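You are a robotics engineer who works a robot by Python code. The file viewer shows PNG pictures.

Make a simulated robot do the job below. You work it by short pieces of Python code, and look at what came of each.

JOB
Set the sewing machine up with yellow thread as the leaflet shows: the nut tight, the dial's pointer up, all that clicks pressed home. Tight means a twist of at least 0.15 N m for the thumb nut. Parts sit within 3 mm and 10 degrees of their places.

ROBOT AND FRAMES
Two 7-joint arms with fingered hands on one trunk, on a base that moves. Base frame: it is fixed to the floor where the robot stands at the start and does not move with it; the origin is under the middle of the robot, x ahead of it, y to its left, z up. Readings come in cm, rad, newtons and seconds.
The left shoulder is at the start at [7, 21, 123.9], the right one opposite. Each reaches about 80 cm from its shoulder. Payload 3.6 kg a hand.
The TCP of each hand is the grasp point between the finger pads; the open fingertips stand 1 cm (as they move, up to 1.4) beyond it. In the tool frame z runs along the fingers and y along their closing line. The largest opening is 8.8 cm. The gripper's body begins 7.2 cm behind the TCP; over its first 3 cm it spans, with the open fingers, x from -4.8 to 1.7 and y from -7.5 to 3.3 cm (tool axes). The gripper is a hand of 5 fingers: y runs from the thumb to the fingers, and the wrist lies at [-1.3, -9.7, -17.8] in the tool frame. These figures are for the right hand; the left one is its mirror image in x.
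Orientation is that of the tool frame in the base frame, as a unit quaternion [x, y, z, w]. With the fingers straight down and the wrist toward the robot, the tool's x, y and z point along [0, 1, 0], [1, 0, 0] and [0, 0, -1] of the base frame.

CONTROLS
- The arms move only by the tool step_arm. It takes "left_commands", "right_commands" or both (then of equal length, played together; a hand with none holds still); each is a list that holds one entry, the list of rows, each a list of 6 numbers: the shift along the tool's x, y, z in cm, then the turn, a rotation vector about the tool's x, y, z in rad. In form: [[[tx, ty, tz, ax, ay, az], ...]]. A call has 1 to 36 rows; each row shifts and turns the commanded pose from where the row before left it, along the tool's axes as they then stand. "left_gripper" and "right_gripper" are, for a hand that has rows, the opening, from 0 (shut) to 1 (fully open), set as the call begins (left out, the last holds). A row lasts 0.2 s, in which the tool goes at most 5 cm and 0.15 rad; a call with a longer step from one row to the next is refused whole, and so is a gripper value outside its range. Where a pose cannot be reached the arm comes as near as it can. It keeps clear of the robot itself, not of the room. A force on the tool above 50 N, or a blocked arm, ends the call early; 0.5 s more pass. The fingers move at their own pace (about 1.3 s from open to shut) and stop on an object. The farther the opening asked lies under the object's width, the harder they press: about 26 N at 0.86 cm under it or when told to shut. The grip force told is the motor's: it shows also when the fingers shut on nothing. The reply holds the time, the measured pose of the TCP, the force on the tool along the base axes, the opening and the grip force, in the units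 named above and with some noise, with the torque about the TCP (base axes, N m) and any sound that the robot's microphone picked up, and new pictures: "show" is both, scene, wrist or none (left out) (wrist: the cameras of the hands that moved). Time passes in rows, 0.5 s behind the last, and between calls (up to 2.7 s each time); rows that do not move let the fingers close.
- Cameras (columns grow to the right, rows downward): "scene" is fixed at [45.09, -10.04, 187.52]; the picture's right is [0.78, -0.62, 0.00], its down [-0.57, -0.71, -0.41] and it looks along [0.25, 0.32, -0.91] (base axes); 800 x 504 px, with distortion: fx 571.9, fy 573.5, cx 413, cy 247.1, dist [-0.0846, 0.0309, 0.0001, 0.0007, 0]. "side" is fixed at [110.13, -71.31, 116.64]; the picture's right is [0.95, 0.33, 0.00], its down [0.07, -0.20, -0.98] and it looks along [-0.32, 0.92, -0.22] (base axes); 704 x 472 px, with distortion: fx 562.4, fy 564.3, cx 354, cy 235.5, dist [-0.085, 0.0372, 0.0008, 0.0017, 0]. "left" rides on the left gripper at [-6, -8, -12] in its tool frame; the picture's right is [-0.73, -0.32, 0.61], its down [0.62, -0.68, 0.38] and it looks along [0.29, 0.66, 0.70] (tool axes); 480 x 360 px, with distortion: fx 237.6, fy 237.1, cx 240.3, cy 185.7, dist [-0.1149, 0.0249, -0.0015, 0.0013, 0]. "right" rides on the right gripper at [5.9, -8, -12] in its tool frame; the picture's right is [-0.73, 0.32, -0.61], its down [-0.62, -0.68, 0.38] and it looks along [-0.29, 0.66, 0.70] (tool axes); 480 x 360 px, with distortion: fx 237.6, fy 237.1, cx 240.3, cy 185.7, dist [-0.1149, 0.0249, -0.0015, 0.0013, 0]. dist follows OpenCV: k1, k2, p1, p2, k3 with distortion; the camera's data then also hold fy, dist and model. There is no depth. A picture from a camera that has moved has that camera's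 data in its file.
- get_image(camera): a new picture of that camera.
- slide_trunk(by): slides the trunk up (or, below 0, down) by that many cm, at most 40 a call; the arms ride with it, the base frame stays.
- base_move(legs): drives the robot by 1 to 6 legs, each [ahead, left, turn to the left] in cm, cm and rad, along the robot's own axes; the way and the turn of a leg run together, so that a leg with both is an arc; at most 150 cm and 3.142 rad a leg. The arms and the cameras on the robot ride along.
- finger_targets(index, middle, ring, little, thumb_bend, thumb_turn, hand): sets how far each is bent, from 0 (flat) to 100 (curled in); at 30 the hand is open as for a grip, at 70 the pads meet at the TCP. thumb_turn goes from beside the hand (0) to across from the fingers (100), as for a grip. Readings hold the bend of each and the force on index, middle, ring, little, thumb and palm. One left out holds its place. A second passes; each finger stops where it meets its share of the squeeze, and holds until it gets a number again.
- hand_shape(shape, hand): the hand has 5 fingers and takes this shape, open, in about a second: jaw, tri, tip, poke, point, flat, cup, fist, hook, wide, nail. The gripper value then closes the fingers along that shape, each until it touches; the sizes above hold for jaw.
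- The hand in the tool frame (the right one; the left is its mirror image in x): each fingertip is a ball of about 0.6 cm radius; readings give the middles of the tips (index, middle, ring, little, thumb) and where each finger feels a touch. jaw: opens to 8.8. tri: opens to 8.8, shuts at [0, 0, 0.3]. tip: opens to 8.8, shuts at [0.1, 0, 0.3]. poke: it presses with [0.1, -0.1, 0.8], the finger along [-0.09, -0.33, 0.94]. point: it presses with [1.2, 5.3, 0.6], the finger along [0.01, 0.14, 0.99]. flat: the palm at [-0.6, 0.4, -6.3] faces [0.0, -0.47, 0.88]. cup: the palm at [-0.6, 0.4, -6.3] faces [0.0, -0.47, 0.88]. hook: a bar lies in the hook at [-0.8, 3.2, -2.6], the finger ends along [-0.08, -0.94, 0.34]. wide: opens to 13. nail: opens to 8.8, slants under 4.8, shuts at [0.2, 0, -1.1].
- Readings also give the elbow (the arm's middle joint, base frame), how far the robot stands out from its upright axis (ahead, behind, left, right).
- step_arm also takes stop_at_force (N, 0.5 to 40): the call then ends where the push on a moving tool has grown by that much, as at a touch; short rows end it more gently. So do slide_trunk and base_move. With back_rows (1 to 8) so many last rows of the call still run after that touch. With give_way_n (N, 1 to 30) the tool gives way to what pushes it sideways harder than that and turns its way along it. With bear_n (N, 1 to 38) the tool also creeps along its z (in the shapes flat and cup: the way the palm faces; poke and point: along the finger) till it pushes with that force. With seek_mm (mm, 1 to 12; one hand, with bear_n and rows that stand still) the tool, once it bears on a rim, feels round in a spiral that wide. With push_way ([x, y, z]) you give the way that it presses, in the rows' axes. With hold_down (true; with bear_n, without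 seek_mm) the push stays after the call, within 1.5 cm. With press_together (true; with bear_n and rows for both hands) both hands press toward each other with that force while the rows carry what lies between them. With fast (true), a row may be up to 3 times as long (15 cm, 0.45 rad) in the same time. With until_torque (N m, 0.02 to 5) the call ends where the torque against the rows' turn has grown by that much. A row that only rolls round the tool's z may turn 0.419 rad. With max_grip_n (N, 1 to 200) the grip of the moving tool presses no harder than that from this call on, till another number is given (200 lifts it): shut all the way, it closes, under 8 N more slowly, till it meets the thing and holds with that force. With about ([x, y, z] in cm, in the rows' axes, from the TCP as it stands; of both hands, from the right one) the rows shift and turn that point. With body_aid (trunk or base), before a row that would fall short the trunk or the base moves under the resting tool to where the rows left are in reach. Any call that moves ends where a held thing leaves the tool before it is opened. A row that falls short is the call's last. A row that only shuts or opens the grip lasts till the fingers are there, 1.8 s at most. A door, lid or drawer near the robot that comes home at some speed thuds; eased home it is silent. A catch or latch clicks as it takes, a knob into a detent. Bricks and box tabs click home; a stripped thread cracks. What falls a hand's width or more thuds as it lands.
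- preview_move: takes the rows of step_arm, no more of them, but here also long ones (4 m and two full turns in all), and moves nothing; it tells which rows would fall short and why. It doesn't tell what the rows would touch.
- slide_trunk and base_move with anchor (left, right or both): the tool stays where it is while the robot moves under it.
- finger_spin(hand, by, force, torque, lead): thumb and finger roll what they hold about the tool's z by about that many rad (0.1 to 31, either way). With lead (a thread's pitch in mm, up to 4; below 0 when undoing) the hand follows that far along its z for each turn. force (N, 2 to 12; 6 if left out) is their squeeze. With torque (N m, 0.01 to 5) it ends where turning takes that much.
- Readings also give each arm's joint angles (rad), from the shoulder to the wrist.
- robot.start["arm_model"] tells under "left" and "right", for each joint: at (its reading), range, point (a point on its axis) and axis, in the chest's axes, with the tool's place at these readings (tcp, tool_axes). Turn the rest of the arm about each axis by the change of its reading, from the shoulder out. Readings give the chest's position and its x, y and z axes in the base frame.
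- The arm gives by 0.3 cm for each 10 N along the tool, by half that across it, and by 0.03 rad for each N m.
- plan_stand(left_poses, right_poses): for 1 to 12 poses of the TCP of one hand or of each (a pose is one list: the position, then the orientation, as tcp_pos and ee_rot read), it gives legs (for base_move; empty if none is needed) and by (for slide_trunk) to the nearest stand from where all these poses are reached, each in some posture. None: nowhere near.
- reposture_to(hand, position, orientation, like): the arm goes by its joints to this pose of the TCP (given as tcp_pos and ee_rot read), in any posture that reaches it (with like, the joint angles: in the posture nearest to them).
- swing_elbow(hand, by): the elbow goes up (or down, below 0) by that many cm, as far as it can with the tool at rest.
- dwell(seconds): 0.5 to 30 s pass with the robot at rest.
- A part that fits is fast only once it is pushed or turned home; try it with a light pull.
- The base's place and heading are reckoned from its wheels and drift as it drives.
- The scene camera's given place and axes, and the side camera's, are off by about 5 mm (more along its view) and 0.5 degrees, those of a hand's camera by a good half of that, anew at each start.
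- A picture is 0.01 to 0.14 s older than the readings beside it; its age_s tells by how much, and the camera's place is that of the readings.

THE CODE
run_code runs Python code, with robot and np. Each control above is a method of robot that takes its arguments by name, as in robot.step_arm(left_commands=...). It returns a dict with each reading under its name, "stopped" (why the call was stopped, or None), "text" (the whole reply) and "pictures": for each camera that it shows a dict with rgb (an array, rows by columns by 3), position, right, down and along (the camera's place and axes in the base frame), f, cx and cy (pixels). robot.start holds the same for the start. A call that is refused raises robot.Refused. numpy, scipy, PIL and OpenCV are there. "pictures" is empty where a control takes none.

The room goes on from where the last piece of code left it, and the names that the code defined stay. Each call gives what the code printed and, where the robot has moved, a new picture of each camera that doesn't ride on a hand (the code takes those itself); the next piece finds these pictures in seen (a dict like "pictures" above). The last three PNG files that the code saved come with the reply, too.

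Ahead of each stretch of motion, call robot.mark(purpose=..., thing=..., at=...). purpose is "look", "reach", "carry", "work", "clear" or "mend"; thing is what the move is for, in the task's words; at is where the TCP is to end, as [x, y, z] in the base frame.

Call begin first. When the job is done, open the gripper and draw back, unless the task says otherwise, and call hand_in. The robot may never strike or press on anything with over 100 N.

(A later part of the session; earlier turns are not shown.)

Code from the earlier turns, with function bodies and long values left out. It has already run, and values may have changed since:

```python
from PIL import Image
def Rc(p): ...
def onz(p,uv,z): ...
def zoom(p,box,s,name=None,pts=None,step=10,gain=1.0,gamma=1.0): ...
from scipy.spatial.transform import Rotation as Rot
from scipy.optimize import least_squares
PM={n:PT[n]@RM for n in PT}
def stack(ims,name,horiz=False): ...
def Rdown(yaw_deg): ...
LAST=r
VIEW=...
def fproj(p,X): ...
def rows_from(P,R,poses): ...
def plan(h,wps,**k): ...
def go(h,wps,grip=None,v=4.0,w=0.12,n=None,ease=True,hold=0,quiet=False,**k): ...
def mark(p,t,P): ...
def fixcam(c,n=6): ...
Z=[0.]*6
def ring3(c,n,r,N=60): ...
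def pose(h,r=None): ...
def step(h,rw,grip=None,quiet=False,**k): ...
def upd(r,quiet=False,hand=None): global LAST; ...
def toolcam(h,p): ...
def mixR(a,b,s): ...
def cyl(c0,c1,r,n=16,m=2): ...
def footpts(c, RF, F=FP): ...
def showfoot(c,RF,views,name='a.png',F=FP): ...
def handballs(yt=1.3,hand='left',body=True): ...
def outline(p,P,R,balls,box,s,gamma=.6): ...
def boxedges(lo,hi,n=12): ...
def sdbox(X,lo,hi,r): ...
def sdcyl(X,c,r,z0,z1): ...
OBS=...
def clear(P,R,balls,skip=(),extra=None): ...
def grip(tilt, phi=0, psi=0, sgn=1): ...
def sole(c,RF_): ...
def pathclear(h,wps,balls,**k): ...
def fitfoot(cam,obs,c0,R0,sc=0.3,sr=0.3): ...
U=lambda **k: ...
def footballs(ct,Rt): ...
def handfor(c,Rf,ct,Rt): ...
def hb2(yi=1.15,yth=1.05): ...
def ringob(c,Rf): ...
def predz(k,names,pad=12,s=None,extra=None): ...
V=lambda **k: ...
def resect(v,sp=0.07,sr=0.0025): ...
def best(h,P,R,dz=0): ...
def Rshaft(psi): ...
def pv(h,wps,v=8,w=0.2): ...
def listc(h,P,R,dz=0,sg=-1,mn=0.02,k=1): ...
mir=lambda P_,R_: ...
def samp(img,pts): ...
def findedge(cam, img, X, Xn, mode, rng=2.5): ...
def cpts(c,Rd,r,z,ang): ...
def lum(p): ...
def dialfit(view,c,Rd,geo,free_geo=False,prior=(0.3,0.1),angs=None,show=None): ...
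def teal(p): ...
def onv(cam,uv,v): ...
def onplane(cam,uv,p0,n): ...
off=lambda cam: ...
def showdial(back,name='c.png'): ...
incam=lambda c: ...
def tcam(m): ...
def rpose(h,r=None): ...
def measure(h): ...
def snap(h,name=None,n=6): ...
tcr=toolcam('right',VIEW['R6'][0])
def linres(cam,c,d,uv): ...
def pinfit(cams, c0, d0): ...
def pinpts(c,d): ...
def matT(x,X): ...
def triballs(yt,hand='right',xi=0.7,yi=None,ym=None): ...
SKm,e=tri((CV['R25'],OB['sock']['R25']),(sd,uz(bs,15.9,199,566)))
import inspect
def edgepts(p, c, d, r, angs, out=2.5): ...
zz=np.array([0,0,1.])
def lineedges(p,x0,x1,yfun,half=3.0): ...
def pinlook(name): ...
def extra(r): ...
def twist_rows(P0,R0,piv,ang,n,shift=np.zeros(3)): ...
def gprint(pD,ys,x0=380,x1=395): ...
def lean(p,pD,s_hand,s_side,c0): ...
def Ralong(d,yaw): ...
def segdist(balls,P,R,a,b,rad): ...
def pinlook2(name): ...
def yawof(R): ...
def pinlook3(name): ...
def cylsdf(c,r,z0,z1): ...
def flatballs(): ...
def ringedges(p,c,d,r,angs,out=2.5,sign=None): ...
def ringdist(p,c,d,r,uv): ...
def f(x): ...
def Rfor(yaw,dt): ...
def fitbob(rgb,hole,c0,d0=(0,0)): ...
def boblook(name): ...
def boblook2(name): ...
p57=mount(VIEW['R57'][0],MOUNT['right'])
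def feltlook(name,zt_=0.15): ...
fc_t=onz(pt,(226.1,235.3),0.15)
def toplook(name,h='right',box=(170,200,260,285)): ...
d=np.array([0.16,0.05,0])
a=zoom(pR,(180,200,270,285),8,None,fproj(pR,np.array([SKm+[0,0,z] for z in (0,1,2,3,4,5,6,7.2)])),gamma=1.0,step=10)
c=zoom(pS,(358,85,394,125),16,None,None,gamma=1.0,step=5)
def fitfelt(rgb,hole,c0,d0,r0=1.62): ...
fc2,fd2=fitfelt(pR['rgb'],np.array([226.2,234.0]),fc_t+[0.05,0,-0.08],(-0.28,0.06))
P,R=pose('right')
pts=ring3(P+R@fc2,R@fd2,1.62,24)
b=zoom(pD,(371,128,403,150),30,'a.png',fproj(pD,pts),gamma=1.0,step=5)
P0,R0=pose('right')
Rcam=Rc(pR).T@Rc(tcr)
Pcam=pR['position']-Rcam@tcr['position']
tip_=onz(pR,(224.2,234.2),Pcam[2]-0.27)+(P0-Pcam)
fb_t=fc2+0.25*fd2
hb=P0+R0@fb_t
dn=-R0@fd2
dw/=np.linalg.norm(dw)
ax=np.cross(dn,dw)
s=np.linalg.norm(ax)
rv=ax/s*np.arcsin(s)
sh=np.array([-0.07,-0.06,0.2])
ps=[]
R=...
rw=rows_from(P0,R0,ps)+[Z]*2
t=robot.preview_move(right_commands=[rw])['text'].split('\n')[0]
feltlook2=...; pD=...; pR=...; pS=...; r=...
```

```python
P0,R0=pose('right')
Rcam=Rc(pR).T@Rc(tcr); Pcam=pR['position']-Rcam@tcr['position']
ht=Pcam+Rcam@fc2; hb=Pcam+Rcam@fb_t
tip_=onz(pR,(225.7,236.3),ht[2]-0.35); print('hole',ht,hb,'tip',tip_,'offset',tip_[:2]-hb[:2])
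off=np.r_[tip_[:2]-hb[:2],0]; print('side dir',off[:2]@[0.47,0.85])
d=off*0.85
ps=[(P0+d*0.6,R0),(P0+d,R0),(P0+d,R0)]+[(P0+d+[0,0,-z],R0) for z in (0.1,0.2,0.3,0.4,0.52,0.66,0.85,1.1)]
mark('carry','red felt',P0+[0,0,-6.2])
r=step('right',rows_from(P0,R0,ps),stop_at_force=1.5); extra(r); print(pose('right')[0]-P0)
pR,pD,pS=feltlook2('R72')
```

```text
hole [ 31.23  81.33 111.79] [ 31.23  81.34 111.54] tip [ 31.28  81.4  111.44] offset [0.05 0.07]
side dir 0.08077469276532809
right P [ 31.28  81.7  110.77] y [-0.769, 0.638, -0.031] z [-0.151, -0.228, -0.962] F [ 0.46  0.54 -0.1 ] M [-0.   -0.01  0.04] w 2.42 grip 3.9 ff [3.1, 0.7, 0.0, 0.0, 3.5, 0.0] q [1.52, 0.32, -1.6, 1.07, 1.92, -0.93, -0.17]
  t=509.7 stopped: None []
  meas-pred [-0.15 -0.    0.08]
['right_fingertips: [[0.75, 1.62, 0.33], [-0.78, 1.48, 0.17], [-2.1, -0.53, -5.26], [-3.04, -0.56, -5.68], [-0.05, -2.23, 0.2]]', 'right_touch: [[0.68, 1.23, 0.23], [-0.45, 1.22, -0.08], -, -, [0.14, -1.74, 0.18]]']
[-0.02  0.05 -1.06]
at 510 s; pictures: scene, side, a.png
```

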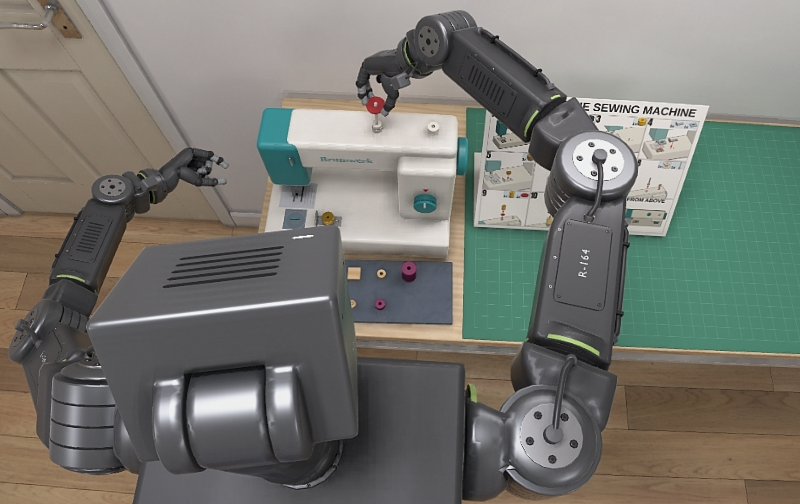

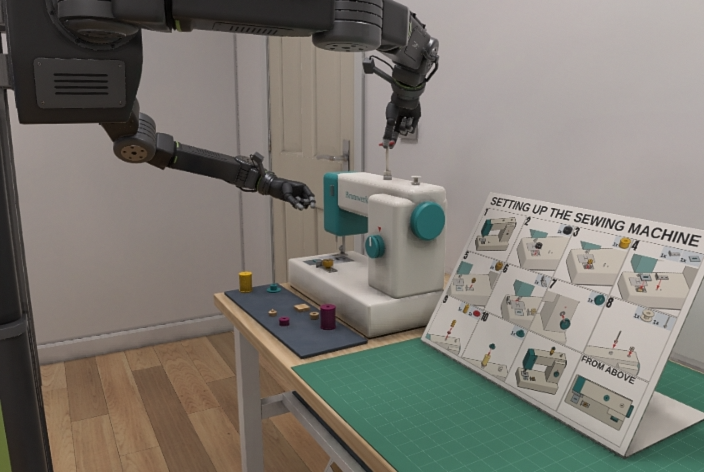

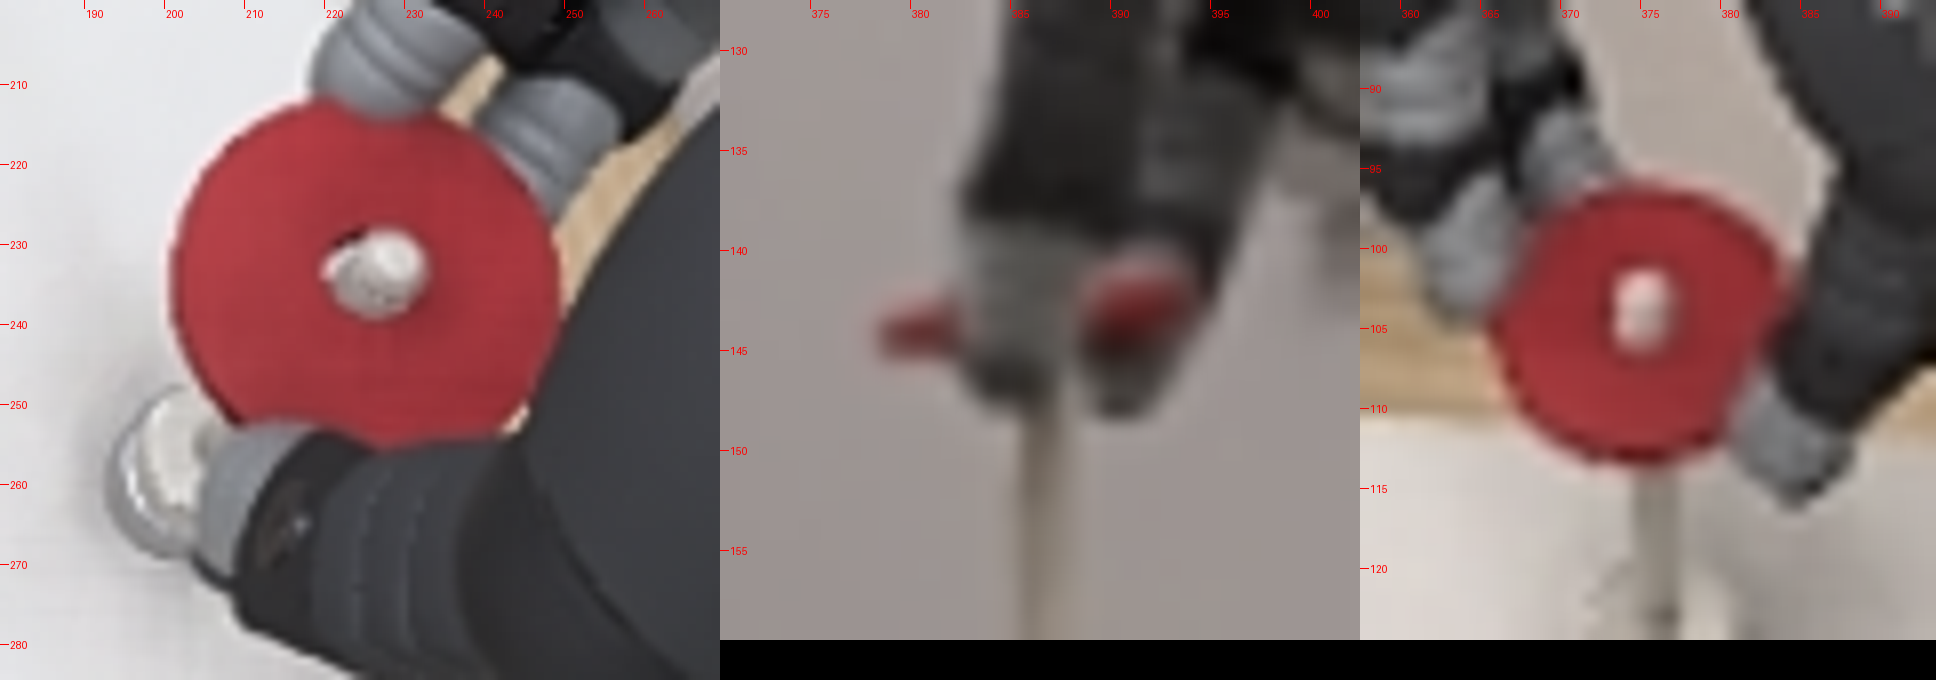

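```python
P0,R0=pose('right')
d=np.array([-0.15,0.45,-0.5])
r=step('right',rows_from(P0,R0,[(P0+d*t,R0) for t in (0.2,0.4,0.6,0.8,1.0)])+[Z]*2,stop_at_force=1.8); extra(r); print(pose('right')[0]-P0)
pR,pD,pS=feltlook2('R73')
gprint(pD,range(150,176,3))
```

```text
right P [ 31.14  82.14 110.31] y [-0.769, 0.639, -0.031] z [-0.151, -0.227, -0.962] F [-0.13 -0.91 -0.5 ] M [-0.01  0.03 -0.03] w 2.42 grip 4.2 ff [3.0, 0.6, 0.1, 0.0, 3.6, 0.0] q [1.51, 0.31, -1.6, 1.03, 1.92, -0.93, -0.19]
  t=511.3 stopped: None []
  meas-pred [ 0.05 -0.05  0.09]
['right_mean force: [-0.05, -0.38, 0.17]', 'right_fingertips: [[0.75, 1.62, 0.33], [-0.78, 1.48, 0.17], [-2.1, -0.53, -5.26], [-3.04, -0.56, -5.68], [-0.05, -2.23, 0.2]]', 'right_touch: [[0.58, 1.28, 0.3], [-0.44, 1.24, -0.14], -, -, [0.06, -1.69, 0.27]]']
[-0.13  0.43 -0.46]
    [380 381 382 383 384 385 386 387 388 389 390 391 392 393 394]
150 [151 151 152 154 149 115  84  63  93 146 136 100  84 108 144]
153 [151 150 151 151 151 152 126 113 121 143 150 150 150 150 150]
156 [150 150 151 150 151 151 129 126 130 146 150 150 150 151 151]
159 [150 150 150 150 151 150 129 127 134 149 150 150 150 150 150]
162 [149 149 149 149 149 149 146 128 136 150 149 150 150 150 150]
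165 [149 149 149 149 149 150 139 123 136 152 150 149 149 150 149]
168 [149 148 148 149 149 149 131 118 127 148 149 149 149 149 149]
171 [148 148 148 158 171 168 154 138 136 117 128 145 150 149 149]
174 [150 148 146 143 132 123 125 119 118 116 116 141 150 149 149]
at 511 s; pictures: scene, side, a.png
```

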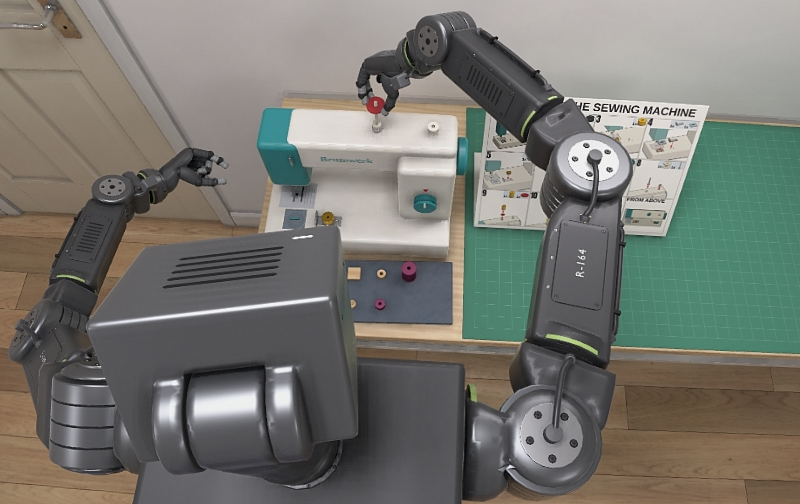

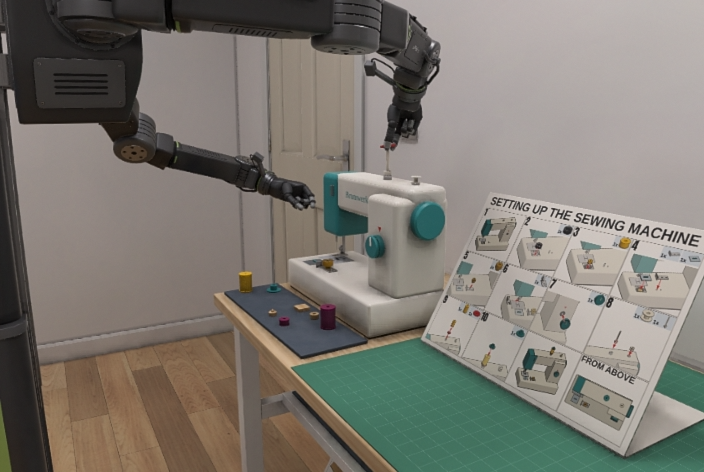

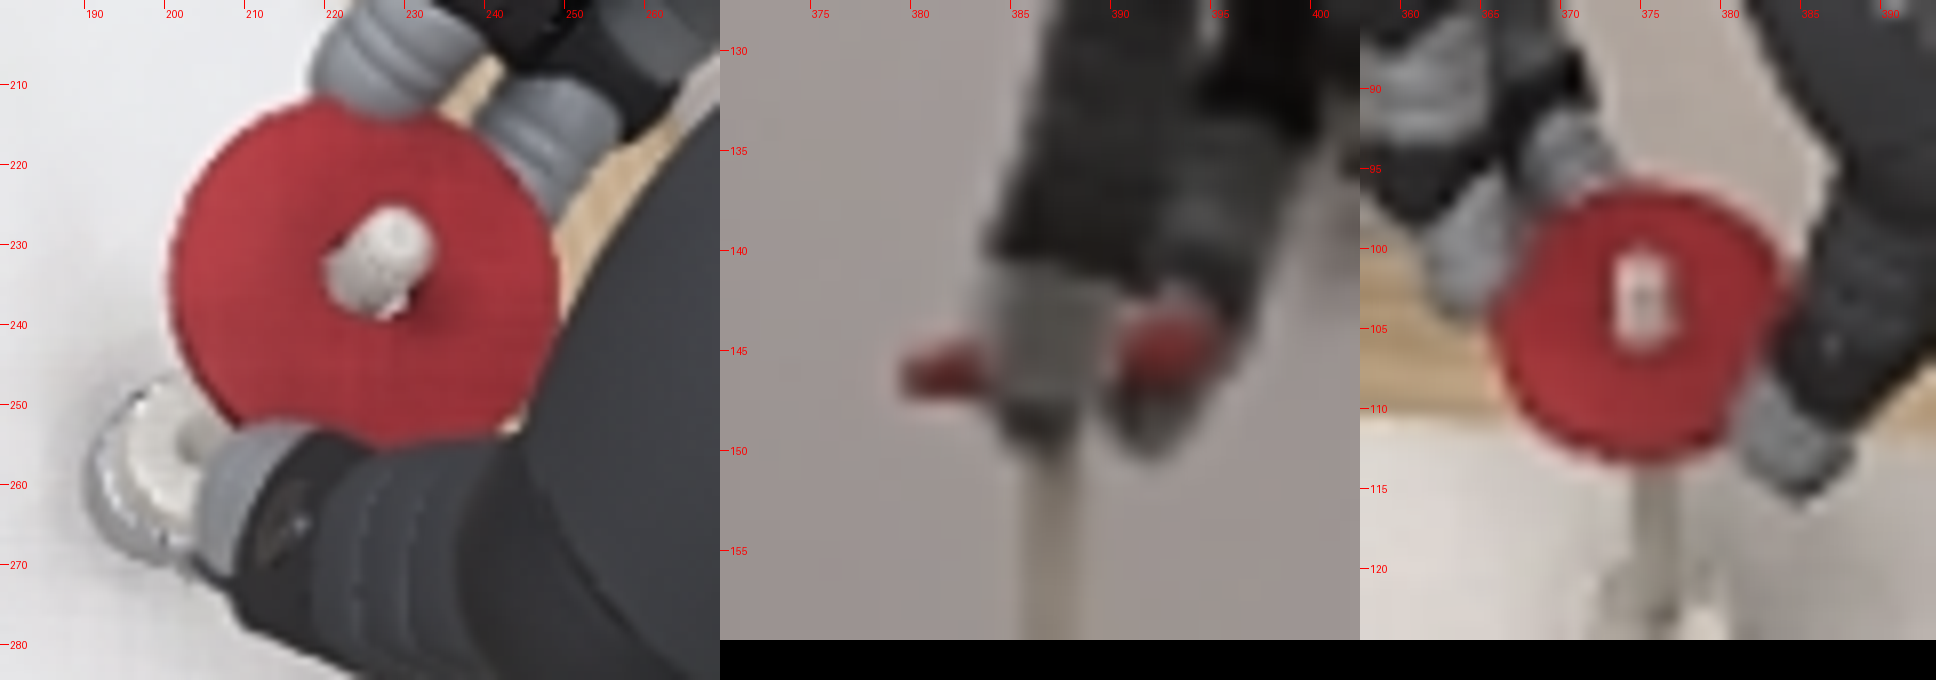

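```python
P0,R0=pose('right')
zs=[0.25,0.7,1.2,1.7,2.2,2.7,3.2,3.7,4.1,4.4,4.6,4.75,4.87,4.97]
r=step('right',rows_from(P0,R0,[(P0+np.array([-0.03,0.03,0])*z/5+[0,0,-z],R0) for z in zs]),stop_at_force=1.8); extra(r); print(pose('right')[0]-P0)
pR=snap('right','R74',10); pD=fixcam('side',16); pS=fixcam('scene',12)
a=zoom(pR,(190,185,280,270),8,None,None,gamma=1.0,step=10)
b=zoom(pD,(371,152,403,184),20,None,None,gamma=1.0,step=5)
c=zoom(pS,(358,95,394,135),16,None,None,gamma=1.0,step=5)
stack([a,b,c],'a.png',True)
```

```text
right P [ 31.11  82.22 105.38] y [-0.769, 0.639, -0.03] z [-0.151, -0.227, -0.962] F [-0.52 -0.46  1.3 ] M [-0.02  0.02  0.01] w 2.42 grip 4.3 ff [3.2, 0.6, 0.0, 0.0, 3.6, 0.1] q [1.43, 0.28, -1.62, 0.98, 1.92, -0.87, -0.26]
  t=514.6 stopped: None []
  meas-pred [-0.02  0.12  0.08]
['right_fingertips: [[0.75, 1.62, 0.33], [-0.78, 1.48, 0.17], [-2.1, -0.53, -5.26], [-3.04, -0.56, -5.68], [-0.05, -2.23, 0.2]]', 'right_touch: [[0.66, 1.21, 0.31], [-0.41, 1.22, -0.14], -, -, [0.09, -1.75, 0.23]]']
[-0.04  0.09 -4.93]
at 515 s; pictures: scene, side, a.png
```

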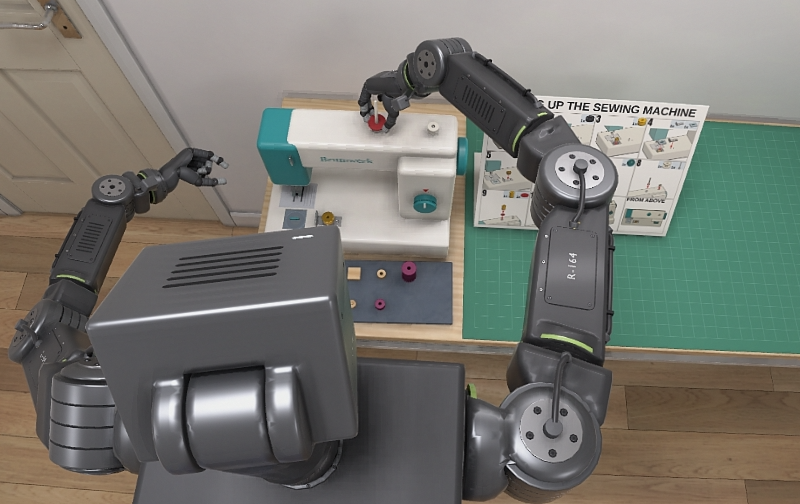

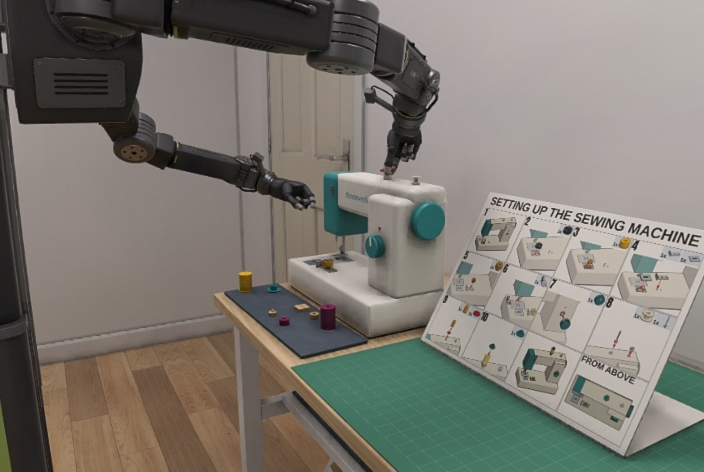

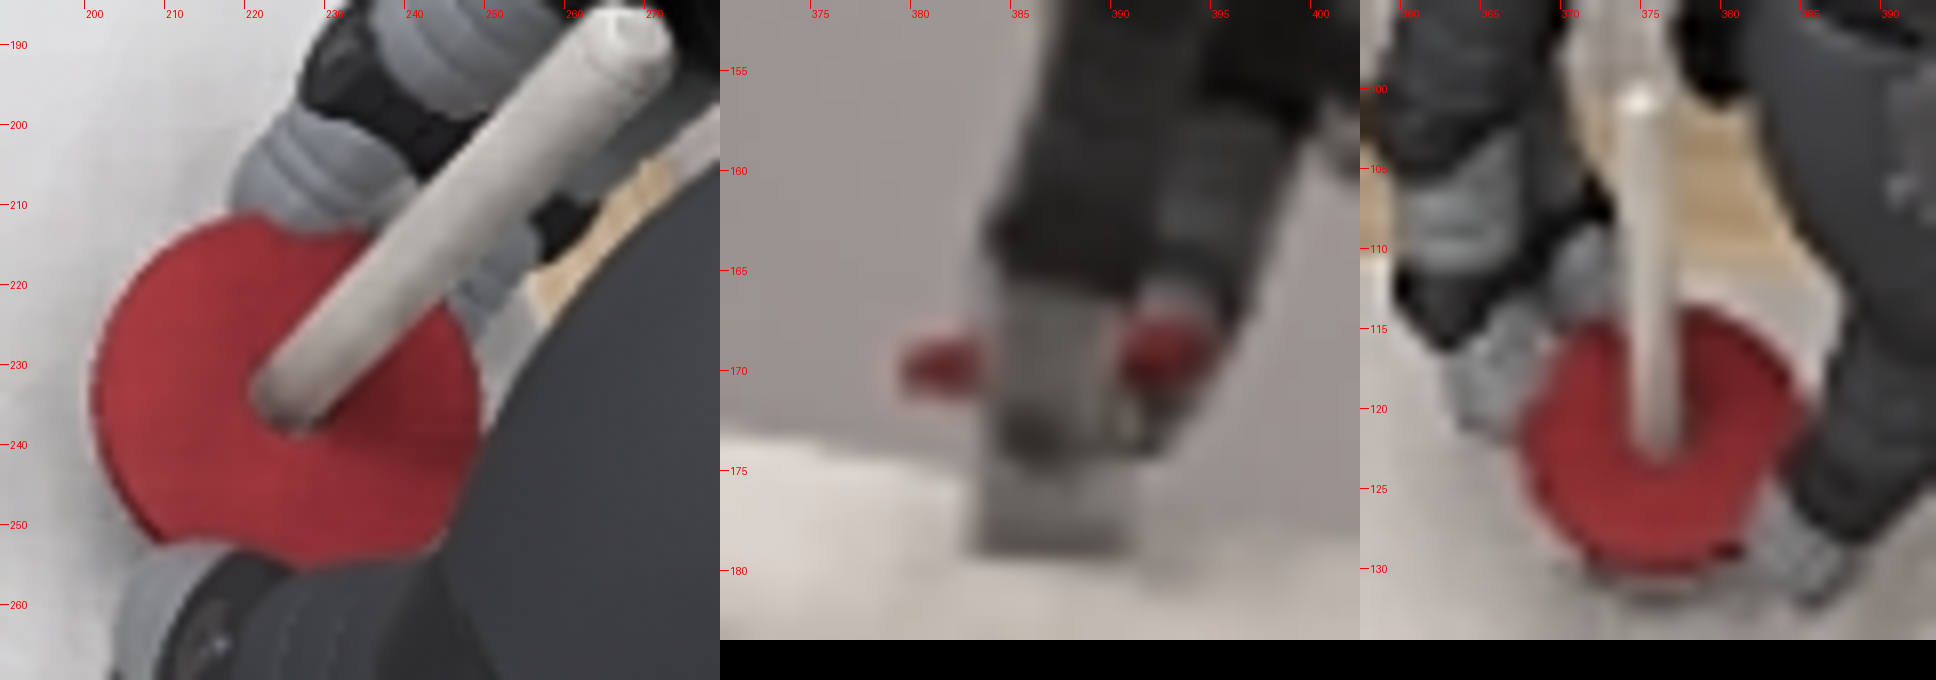

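```python
YS=np.array(PM['yspool2']); CP=np.array(PM['cap2'])
tbs=triballs(2.45); tbk=triballs(1.8)
OBS['lefthand']=lambda X: np.linalg.norm(X-np.array([-4,77,97.]),axis=1)-8
for yaw in (120,140,160,180,200,215):
    R=Rdown(yaw); Ps=np.array([YS[0],YS[1],80.0]); Pc=np.array([CP[0],CP[1],77.95])
    a=clear(Ps,R,tbs,skip=('yspool','mat')); b=clear(Pc,R,tbk,skip=('cap','mat','yspool'))
    w1=[(np.array([31,82,113.5]),Rdown(140)),(np.array([18,64,104.]),R),(Ps+[0,0,6],R),(Ps,R)]
    w2=[(np.array([31,82,113.5]),Rdown(140)),(np.array([18,64,104.]),R),(Pc+[0,0,6],R),(Pc,R)]
    print(yaw,'spool',round(a[0],2),a[1],pv('right',w1,8,0.3)[1][:90],'| cap',round(b[0],2),b[1],pv('right',w2,8,0.3)[1][:90])
print(pv('right',[(np.array([31,82,118.]),Rdown(140))],8,0.3))
pD=fixcam('side',16)
ims=[]
for X in (YS,CP):
    u=fproj(pD,X).astype(int); ims.append(zoom(pD,(u[0]-14,u[1]-6,u[0]+14,u[1]+24),20,None,None,gamma=0.8,step=5))
    u=fproj(p57,X).astype(int); ims.append(zoom(p57,(u[0]-30,u[1]-15,u[0]+18,u[1]+40),8,None,None,gamma=0.8,step=10))
stack(ims,'a.png',True)
```

```text
120 spool 3.52 cap right hand would fall short: row 9, 10 (row 9: the arm would meet the robot's body; short  | cap 0.97 bed right hand would fall short: row 10 (row 10: the arm would meet the robot's body; short by
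140 spool 4.2 cap every row is in reach | cap 0.7 bed every row is in reach
160 spool 4.91 cap every row is in reach | cap 0.41 bed right hand would fall short: row 10 (row 10: the arm would meet the robot's body; short by
180 spool 4.15 cap right hand would fall short: row 10 (row 10: the arm would meet the robot's body; short by | cap 0.55 bed right hand would fall short: row 9, 10 (row 9: the arm would meet the robot's body; short 
200 spool 3.45 cap right hand would fall short: row 10, 11 (row 10: the arm would meet the robot's body; shor | cap 1.11 bed right hand would fall short: row 9, 10, 11 (row 9: the arm would meet the robot's body; sh
215 spool 3.04 cap right hand would fall short: row 9, 10, 11 (row 9: the arm would meet the robot's body; sh | cap 1.55 bed right hand would fall short: row 9, 10, 11 (row 9: the arm would meet the robot's body; sh
(4, 'every row is in reach')
at 515 s; pictures: scene, side, a.png
```

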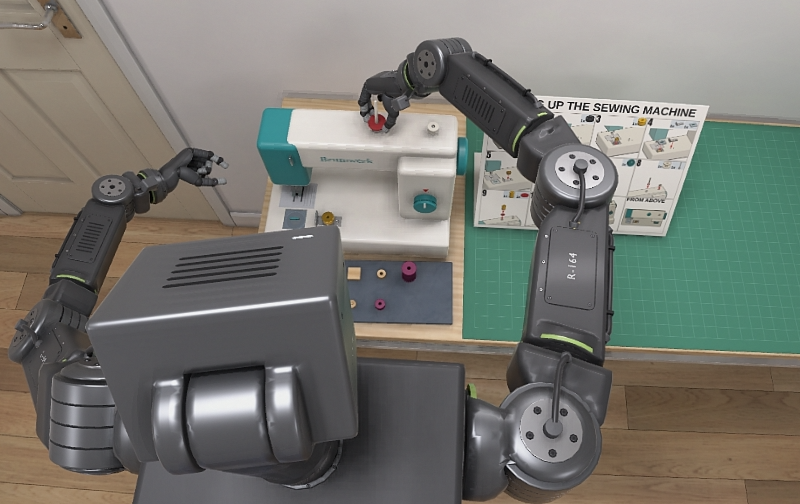

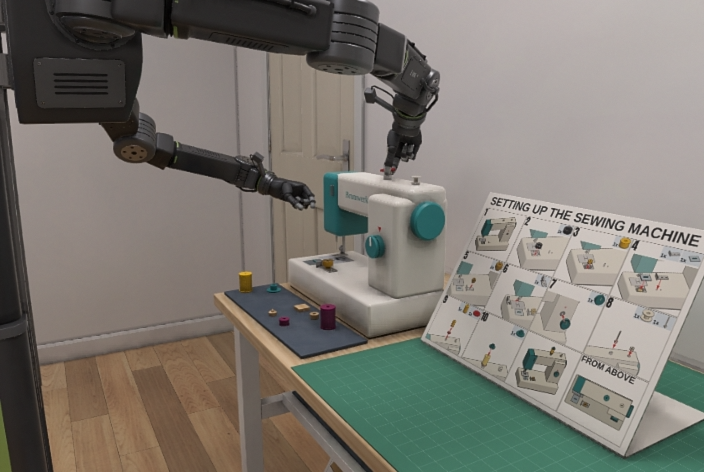

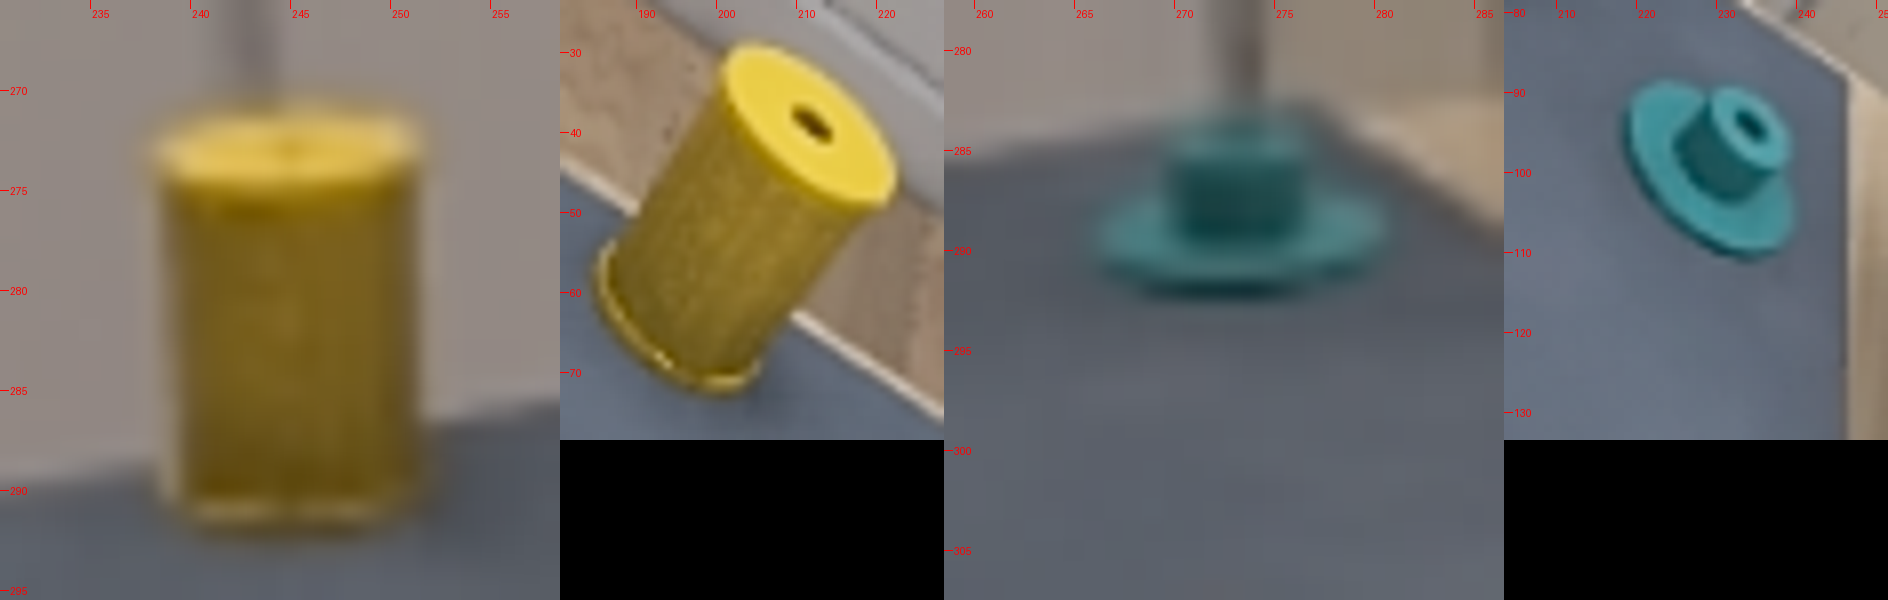

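```python
OBS.pop('lefthand',None)
OBS['feltm']=cylsdf(SKm,1.62,105.1,105.45)
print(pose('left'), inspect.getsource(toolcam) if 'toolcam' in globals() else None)
tbs=triballs(2.45,'left'); tbk=triballs(1.8,'left')
PL,RL=pose('left')
for yaw in (0,20,40,55,70):
    R=Rdown(yaw); Ps=np.array([YS[0],YS[1],80.0]); Pc=np.array([CP[0],CP[1],77.95])
    a=clear(Ps,R,tbs,skip=('yspool','mat')); b=clear(Pc,R,tbk,skip=('cap','mat','yspool'))
    w1=[(Ps+[0,0,8],R),(Ps,R),(Ps+[0,0,8],R),(np.array([20,66,110.]),Rdown(50)),(np.array([31,82,116.]),Rdown(50)),(np.array([31,82,109.]),Rdown(50)),(np.array([31,82,114.]),Rdown(50)),(np.array([18,64,104.]),R),(Pc+[0,0,6],R),(Pc,R)]
    print(yaw,'spool',round(a[0],2),a[1],'| cap',round(b[0],2),b[1],pv('left',w1,9,0.3))
P0,R0=pose('right')
for pk in ([54,66,122.],[56,62,124.],[58,60,120.]):
    print(pk,pv('right',[(P0+[0.3,0.3,7.5],R0),(np.array([42,77,118.]),Rdown(135)),(np.array(pk),Rdown(125))],4,0.12))
```

```text
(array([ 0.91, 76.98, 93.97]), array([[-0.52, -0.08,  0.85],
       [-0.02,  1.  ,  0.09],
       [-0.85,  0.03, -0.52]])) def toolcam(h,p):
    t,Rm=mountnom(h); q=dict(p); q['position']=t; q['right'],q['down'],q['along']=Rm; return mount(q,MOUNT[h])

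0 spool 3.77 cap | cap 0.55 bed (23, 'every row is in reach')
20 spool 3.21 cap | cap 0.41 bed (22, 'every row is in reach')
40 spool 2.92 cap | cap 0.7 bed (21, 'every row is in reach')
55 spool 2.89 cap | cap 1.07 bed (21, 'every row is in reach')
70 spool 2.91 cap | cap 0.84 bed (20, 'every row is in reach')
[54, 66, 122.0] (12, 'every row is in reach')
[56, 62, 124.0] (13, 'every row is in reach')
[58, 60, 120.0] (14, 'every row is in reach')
at 515 s; pictures: scene, side
```

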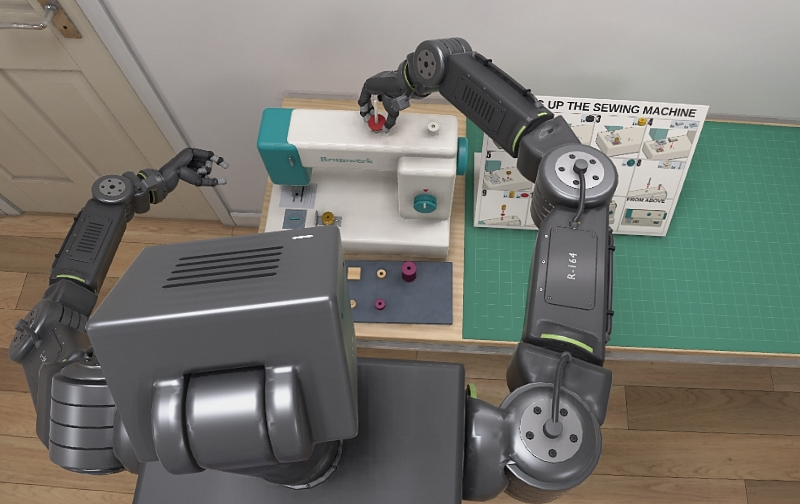

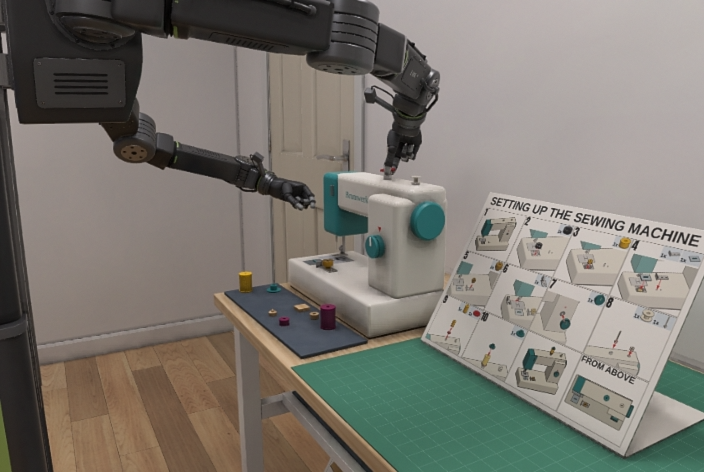

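```python
P0,R0=pose('right'); PL,RL=pose('left')
Rs=Rdown(55); Ph=np.array([YS[0],YS[1],84.0])
wl=[(np.array([2.5,68,93.]),mixR(RL,Rs,0.45)),(np.array([7.5,59.5,88.5]),mixR(RL,Rs,0.95)),(Ph,Rs)]
pathclear('left',wl,handballs(1.7,'left')); print(pv('left',wl,4,0.12))
tbo=triballs(2.9)
ps=[(P0,R0)]*2+[(P0+[0,0,z],R0) for z in (0.6,2.0,4.0,6.0,7.6)]
print([round(clear(p,r_,tbo,skip=('feltm','collar','arm'))[0],2) for p,r_ in ps])
mark('clear','red felt',ps[-1][0])
r=step('right',rows_from(P0,R0,ps),grip=0.52)
wr=[(np.array([40,79,117.]),Rdown(135)),(np.array([54,66,122.]),Rdown(125))]
n=15
rl=plan('left',wl,v=4,w=0.12,n=n); rr=plan('right',wr,v=4,w=0.12,n=n)
print(np.abs(np.array(rl)[:,3:]).max(),np.linalg.norm(np.array(rl)[:,3:],axis=1).max(),np.linalg.norm(np.array(rr)[:,:3],axis=1).max())
mark('reach','yellow spool',Ph)
r=upd(robot.step_arm(left_commands=[rl],right_commands=[rr]))
r=upd(robot.hand_shape(shape='tri',hand='left'),True)
pL=snap('left','L47',10); pD=fixcam('side',12); pS=fixcam('scene',12)
tcl=toolcam('left',pL); print(tcl['position'])
u=fproj(pL,YS).astype(int)
a=zoom(pL,(u[0]-45,u[1]-40,u[0]+45,u[1]+45),8,None,np.r_[fproj(pL,ring3(YS,zz,1.4,24)),fproj(pL,ring3([YS[0],YS[1],76.65],zz,1.4,24))],step=10)
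b=zoom(pD,(371,135,403,184),14,None,fproj(pD,np.array([SKm+[0,0,z] for z in (0,7.2)])),gamma=1.2,step=5)
c=zoom(pS,(358,93,394,135),16,None,fproj(pS,np.array([SKm+[0,0,z] for z in (1.2,7.2)])),gamma=1.0,step=5)
stack([a,b,c],'a.png',True)
```

```text
min clearance 1.97 yspool at [ 8.26 58.11 84.  ] step 50 of 51
(13, 'every row is in reach')
[np.float64(0.9), np.float64(0.9), np.float64(1.26), np.float64(1.47), np.float64(1.47), np.float64(1.47), np.float64(1.84)]
right P [ 31.21  82.24 113.01] y [-0.769, 0.639, -0.031] z [-0.15, -0.227, -0.962] F [0.5  0.04 0.1 ] M [ 0.02  0.02 -0.01] w 4.59 grip 0.1 ff [0.0, 0.0, 0.1, 0.0, 0.0, 0.1] q [1.57, 0.31, -1.61, 1.04, 1.96, -0.96, -0.18]
  t=518.0 stopped: None []
  meas-pred [0.18 0.03 0.06]
0.07881729085699216 0.09856166876747627 2.3029241313457796
left P [ 8.42 57.98 84.07] y [0.571, 0.821, -0.001] z [0.001, -0.002, -1.0] F [ 0.67 -0.61 -0.3 ] M [-0.    0.04  0.01] w 2.14 grip 0.0 ff [0.0, 0.0, 0.1, 0.1, 0.0, 0.0] q [0.06, 1.04, -0.79, 1.92, 0.61, -0.56, 0.24]
right P [ 53.93  65.9  121.91] y [-0.577, 0.817, 0.001] z [-0.009, -0.005, -1.0] F [-0.42  0.03  0.1 ] M [ 0.01 -0.02  0.01] w 4.59 grip 0.1 ff [0.0, 0.0, 0.2, 0.0, 0.0, 0.0] q [1.95, 1.27, -1.72, 2.14, 1.61, -1.06, 0.31]
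  t=522.3 stopped: None []
[ -5.62  -7.79 -12.02]
at 523 s; pictures: scene, side, a.png
```

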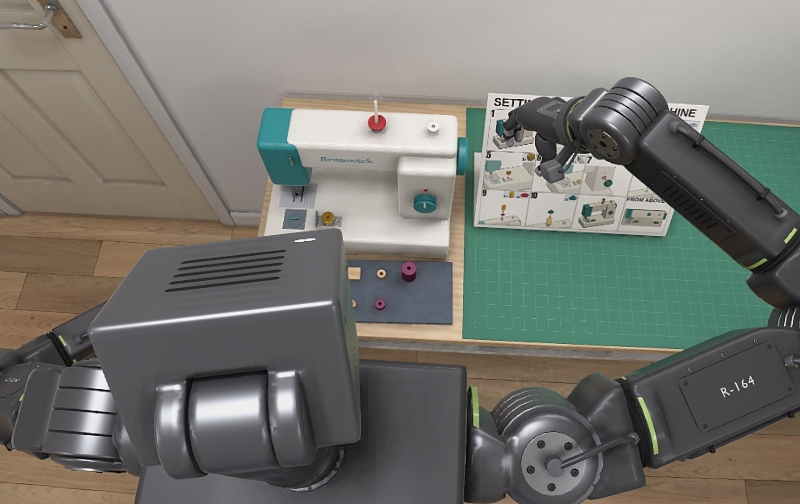

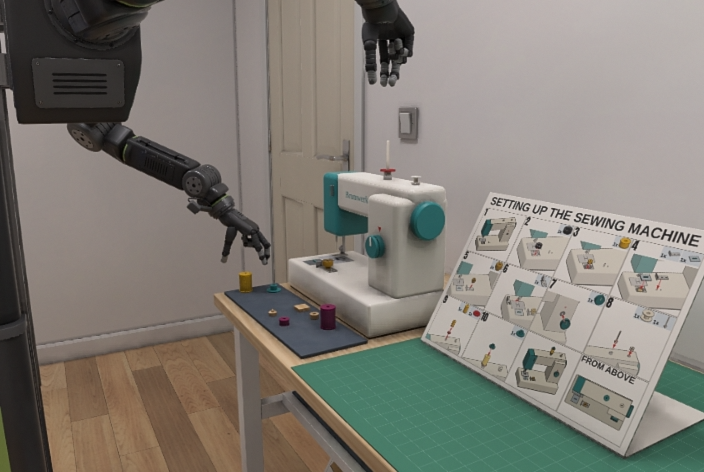

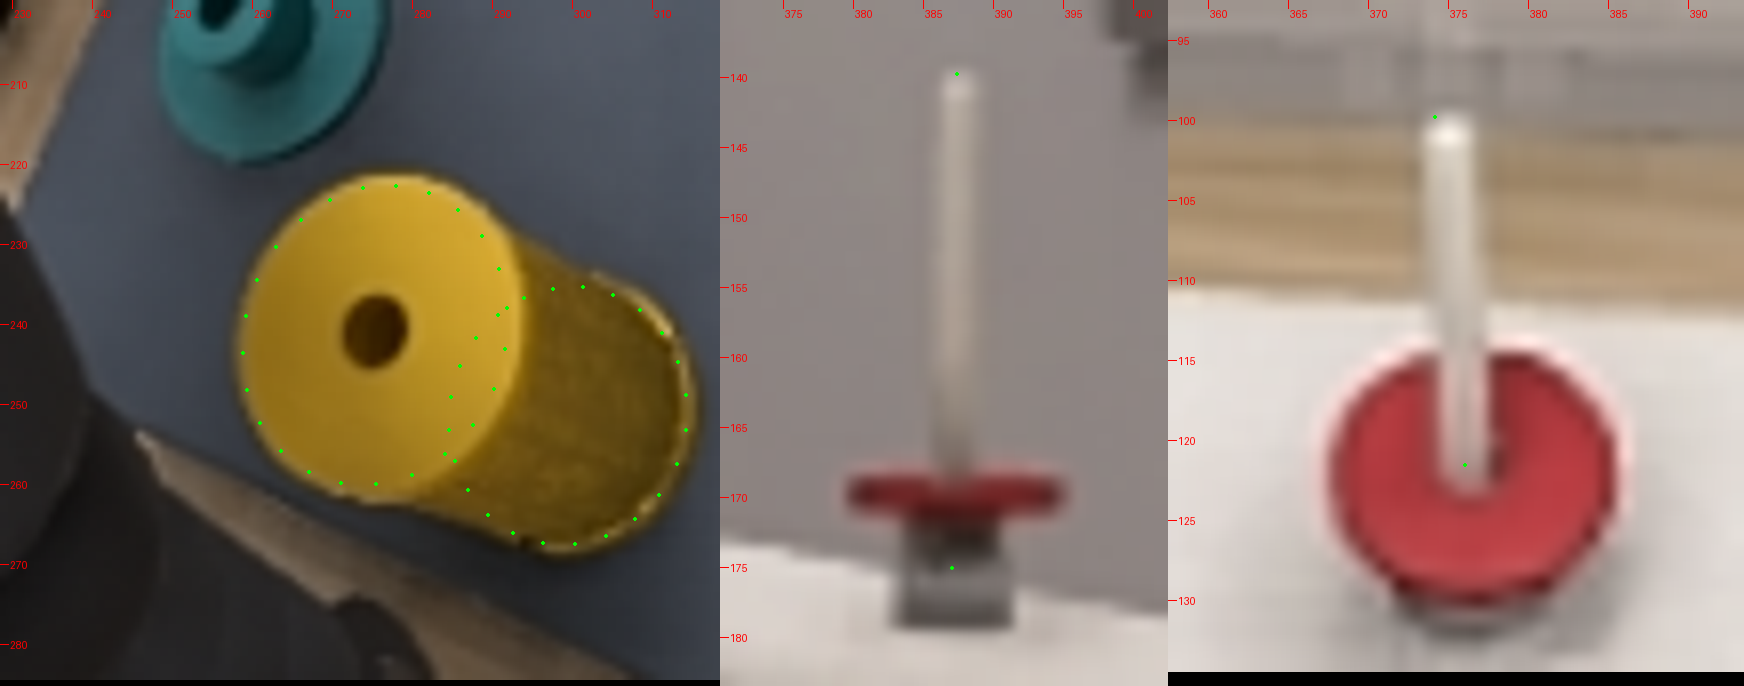

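```python
print(pose('left'))
```

```text
(array([ 8.42, 57.98, 84.07]), array([[-0.82,  0.57,  0.  ],
       [ 0.57,  0.82, -0.  ],
       [-0.  , -0.  , -1.  ]]))
at 523 s; pictures: none, as the robot has not moved
```

```python
pL=snap('left'); pS=fixcam('scene'); pD=fixcam('side')
Image.fromarray(np.asarray(pS['rgb']).astype(np.uint8)).save('a.png')
P,R=pose('left')
zoom(pL,(160,140,400,360),4,'b.png',pts=np.r_[fproj(pL,ring3(YS,[0,0,1],1.5,24)),fproj(pL,ring3(YS-np.array([0,0,4.25]),[0,0,1],1.5,24))],step=20)
Image.fromarray(np.asarray(pD['rgb']).astype(np.uint8)).save('c.png')
print(LAST['text'])
print(YS,CP,Rs)
```

```text
clock: 523.2
left_tcp_pos: [44.69, 37.86, 84.09]
left_ee_rot: [0.618, 0.787, -0.001, 0.0]
left_wrist_force: [-0.8, 0.1, 0.3]
left_moment: [0.03, 0.0, -0.04]
left_width: 8.53
left_finger_force: 0.1
left_shape: tri
left_bend: [31.0, 35.0, 95.0, 96.0, 33.0, 98.0]
left_finger forces: [0.0, 0.0, 0.0, 0.0, 0.0, 0.0]
left_fingertips: [[-0.7, 4.93, 0.3], [0.79, 4.48, 0.44], [2.07, -0.6, -4.66], [3.15, -0.63, -5.13], [0.02, -4.99, 0.05]]
left_joint angles: [0.058, 1.038, -0.792, 1.918, 0.611, -0.559, 0.243]
left_elbow: [8.74, 32.18, 114.58]
right_tcp_pos: [84.05, 13.75, 121.97]
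right_ee_rot: [0.054, 0.999, 0.001, -0.005]
right_wrist_force: [0.2, -0.1, 0.1]
right_moment: [0.02, -0.01, 0.0]
right_width: 4.59
right_finger_force: 0.0
right_shape: tri
right_bend: [49.0, 50.0, 95.0, 96.0, 50.0, 100.0]
right_finger forces: [0.1, 0.0, 0.0, 0.0, 0.0, 0.0]
right_fingertips: [[0.76, 2.87, 0.44], [-0.72, 2.78, 0.34], [-2.14, -0.59, -4.69], [-3.05, -0.58, -5.18], [0.02, -3.03, 0.19]]
right_joint angles: [1.953, 1.265, -1.719, 2.145, 1.606, -1.065, 0.309]
right_elbow: [86.23, -24.98, 135.66]
trunk travel left (down, up): [-85.3, 8.7]
robot x, y, heading: [36.71, -5.69, 0.848]
stands out: [51.6, 26.7, 54.1, 56.2]
chest position: [37.18, -5.97, 131.76]
chest axes: [[0.6617, 0.7498, -0.0018], [-0.7498, 0.6617, 0.0], [0.0012, 0.0013, 1.0]]
[ 8.26 58.11 80.88] [11.09 63.87 78.01] [[-0.82  0.57  0.  ]
 [ 0.57  0.82  0.  ]
 [ 0.    0.   -1.  ]]
at 523 s; pictures: a.png, b.png, c.png
```

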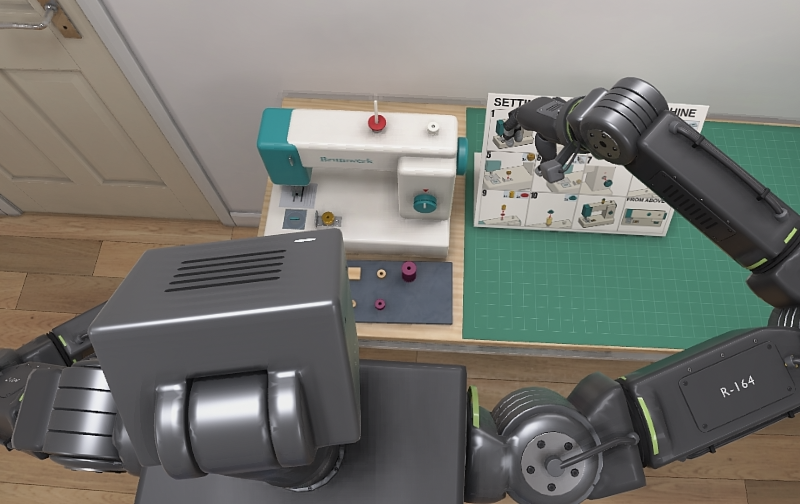

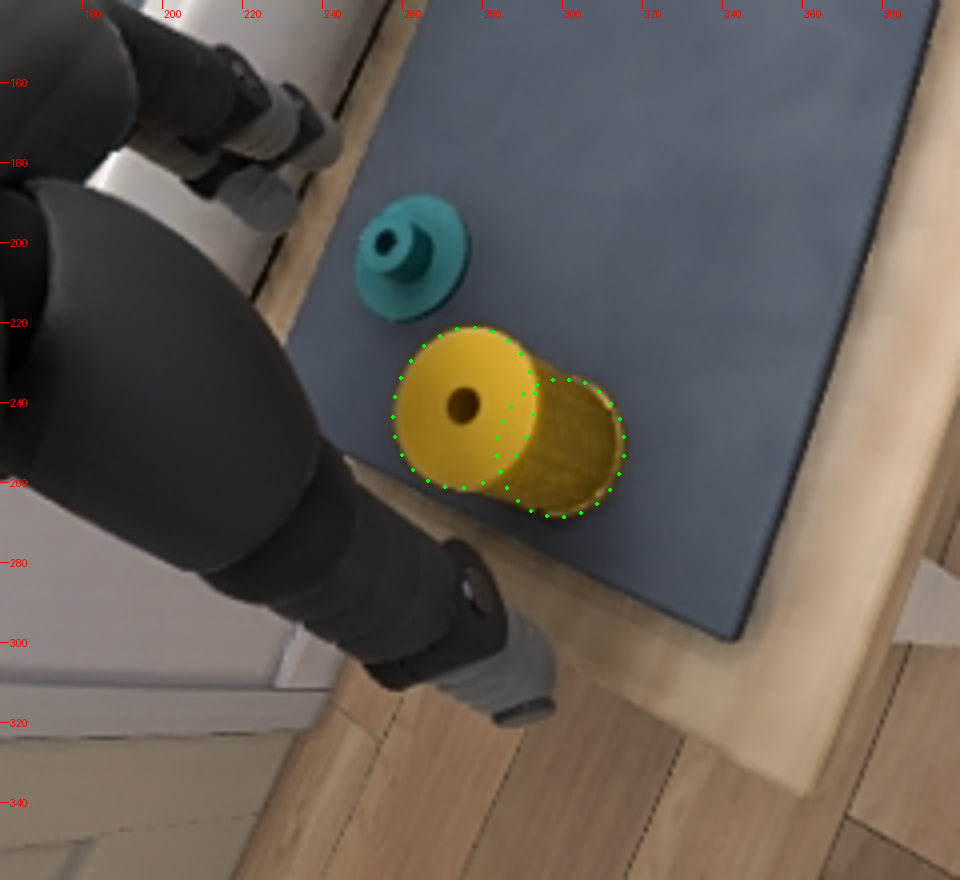

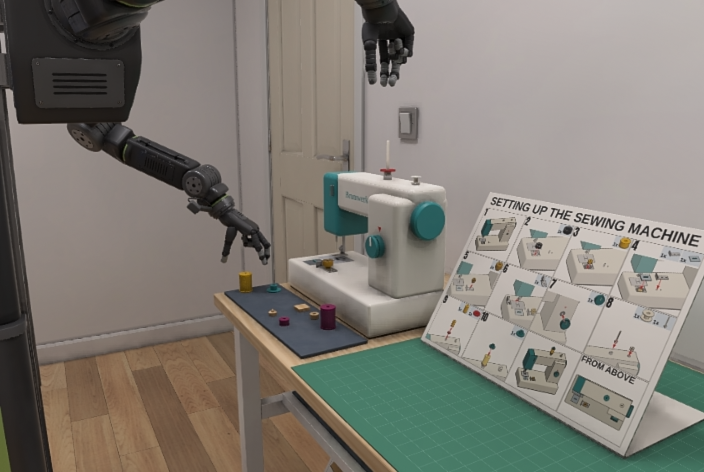

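```python
G=np.array([8.26,58.11,80.0])
mark('reach','yellow spool',G)
r=go('left',[(G+[0,0,2.0],Rs),(G,Rs)],grip=0.5,v=0.9,hold=2)
extra(r); print(r['left_fingertips'])
pL=snap('left','L48'); pD=fixcam('side')
P,R=pose('left')
a=zoom(pL,(160,140,400,360),4,None,pts=np.r_[fproj(pL,ring3(YS,[0,0,1],1.5,24)),fproj(pL,ring3(YS-np.array([0,0,4.25]),[0,0,1],1.5,24))],step=20)
b=zoom(pD,(215,220,305,310),9,None)
stack([a,b],'b.png',True)
```

```text
left P [ 8.24 58.1  80.02] y [0.572, 0.82, -0.001] z [0.0, -0.001, -1.0] F [-0.13  0.15  0.4 ] M [-0.03  0.    0.  ] w 4.4 grip 0.1 ff [0.0, 0.1, 0.0, 0.0, 0.0, 0.0] q [0.07, 0.96, -0.84, 1.77, 0.61, -0.48, 0.18]
  t=525.1 stopped: None []
  meas-pred [-0.03 -0.01  0.03]
['right_mean force: [-0.25, 0.07, 0.08]', 'right_fingertips: [[0.76, 2.87, 0.44], [-0.72, 2.78, 0.34], [-2.14, -0.59, -4.69], [-3.05, -0.58, -5.18], [0.02, -3.03, 0.19]]']
[[-0.77, 2.69, 0.43], [0.68, 2.75, 0.32], [2.12, -0.67, -4.62], [2.96, -0.73, -5.13], [0.02, -2.93, 0.34]]
at 525 s; pictures: scene, side, b.png
```

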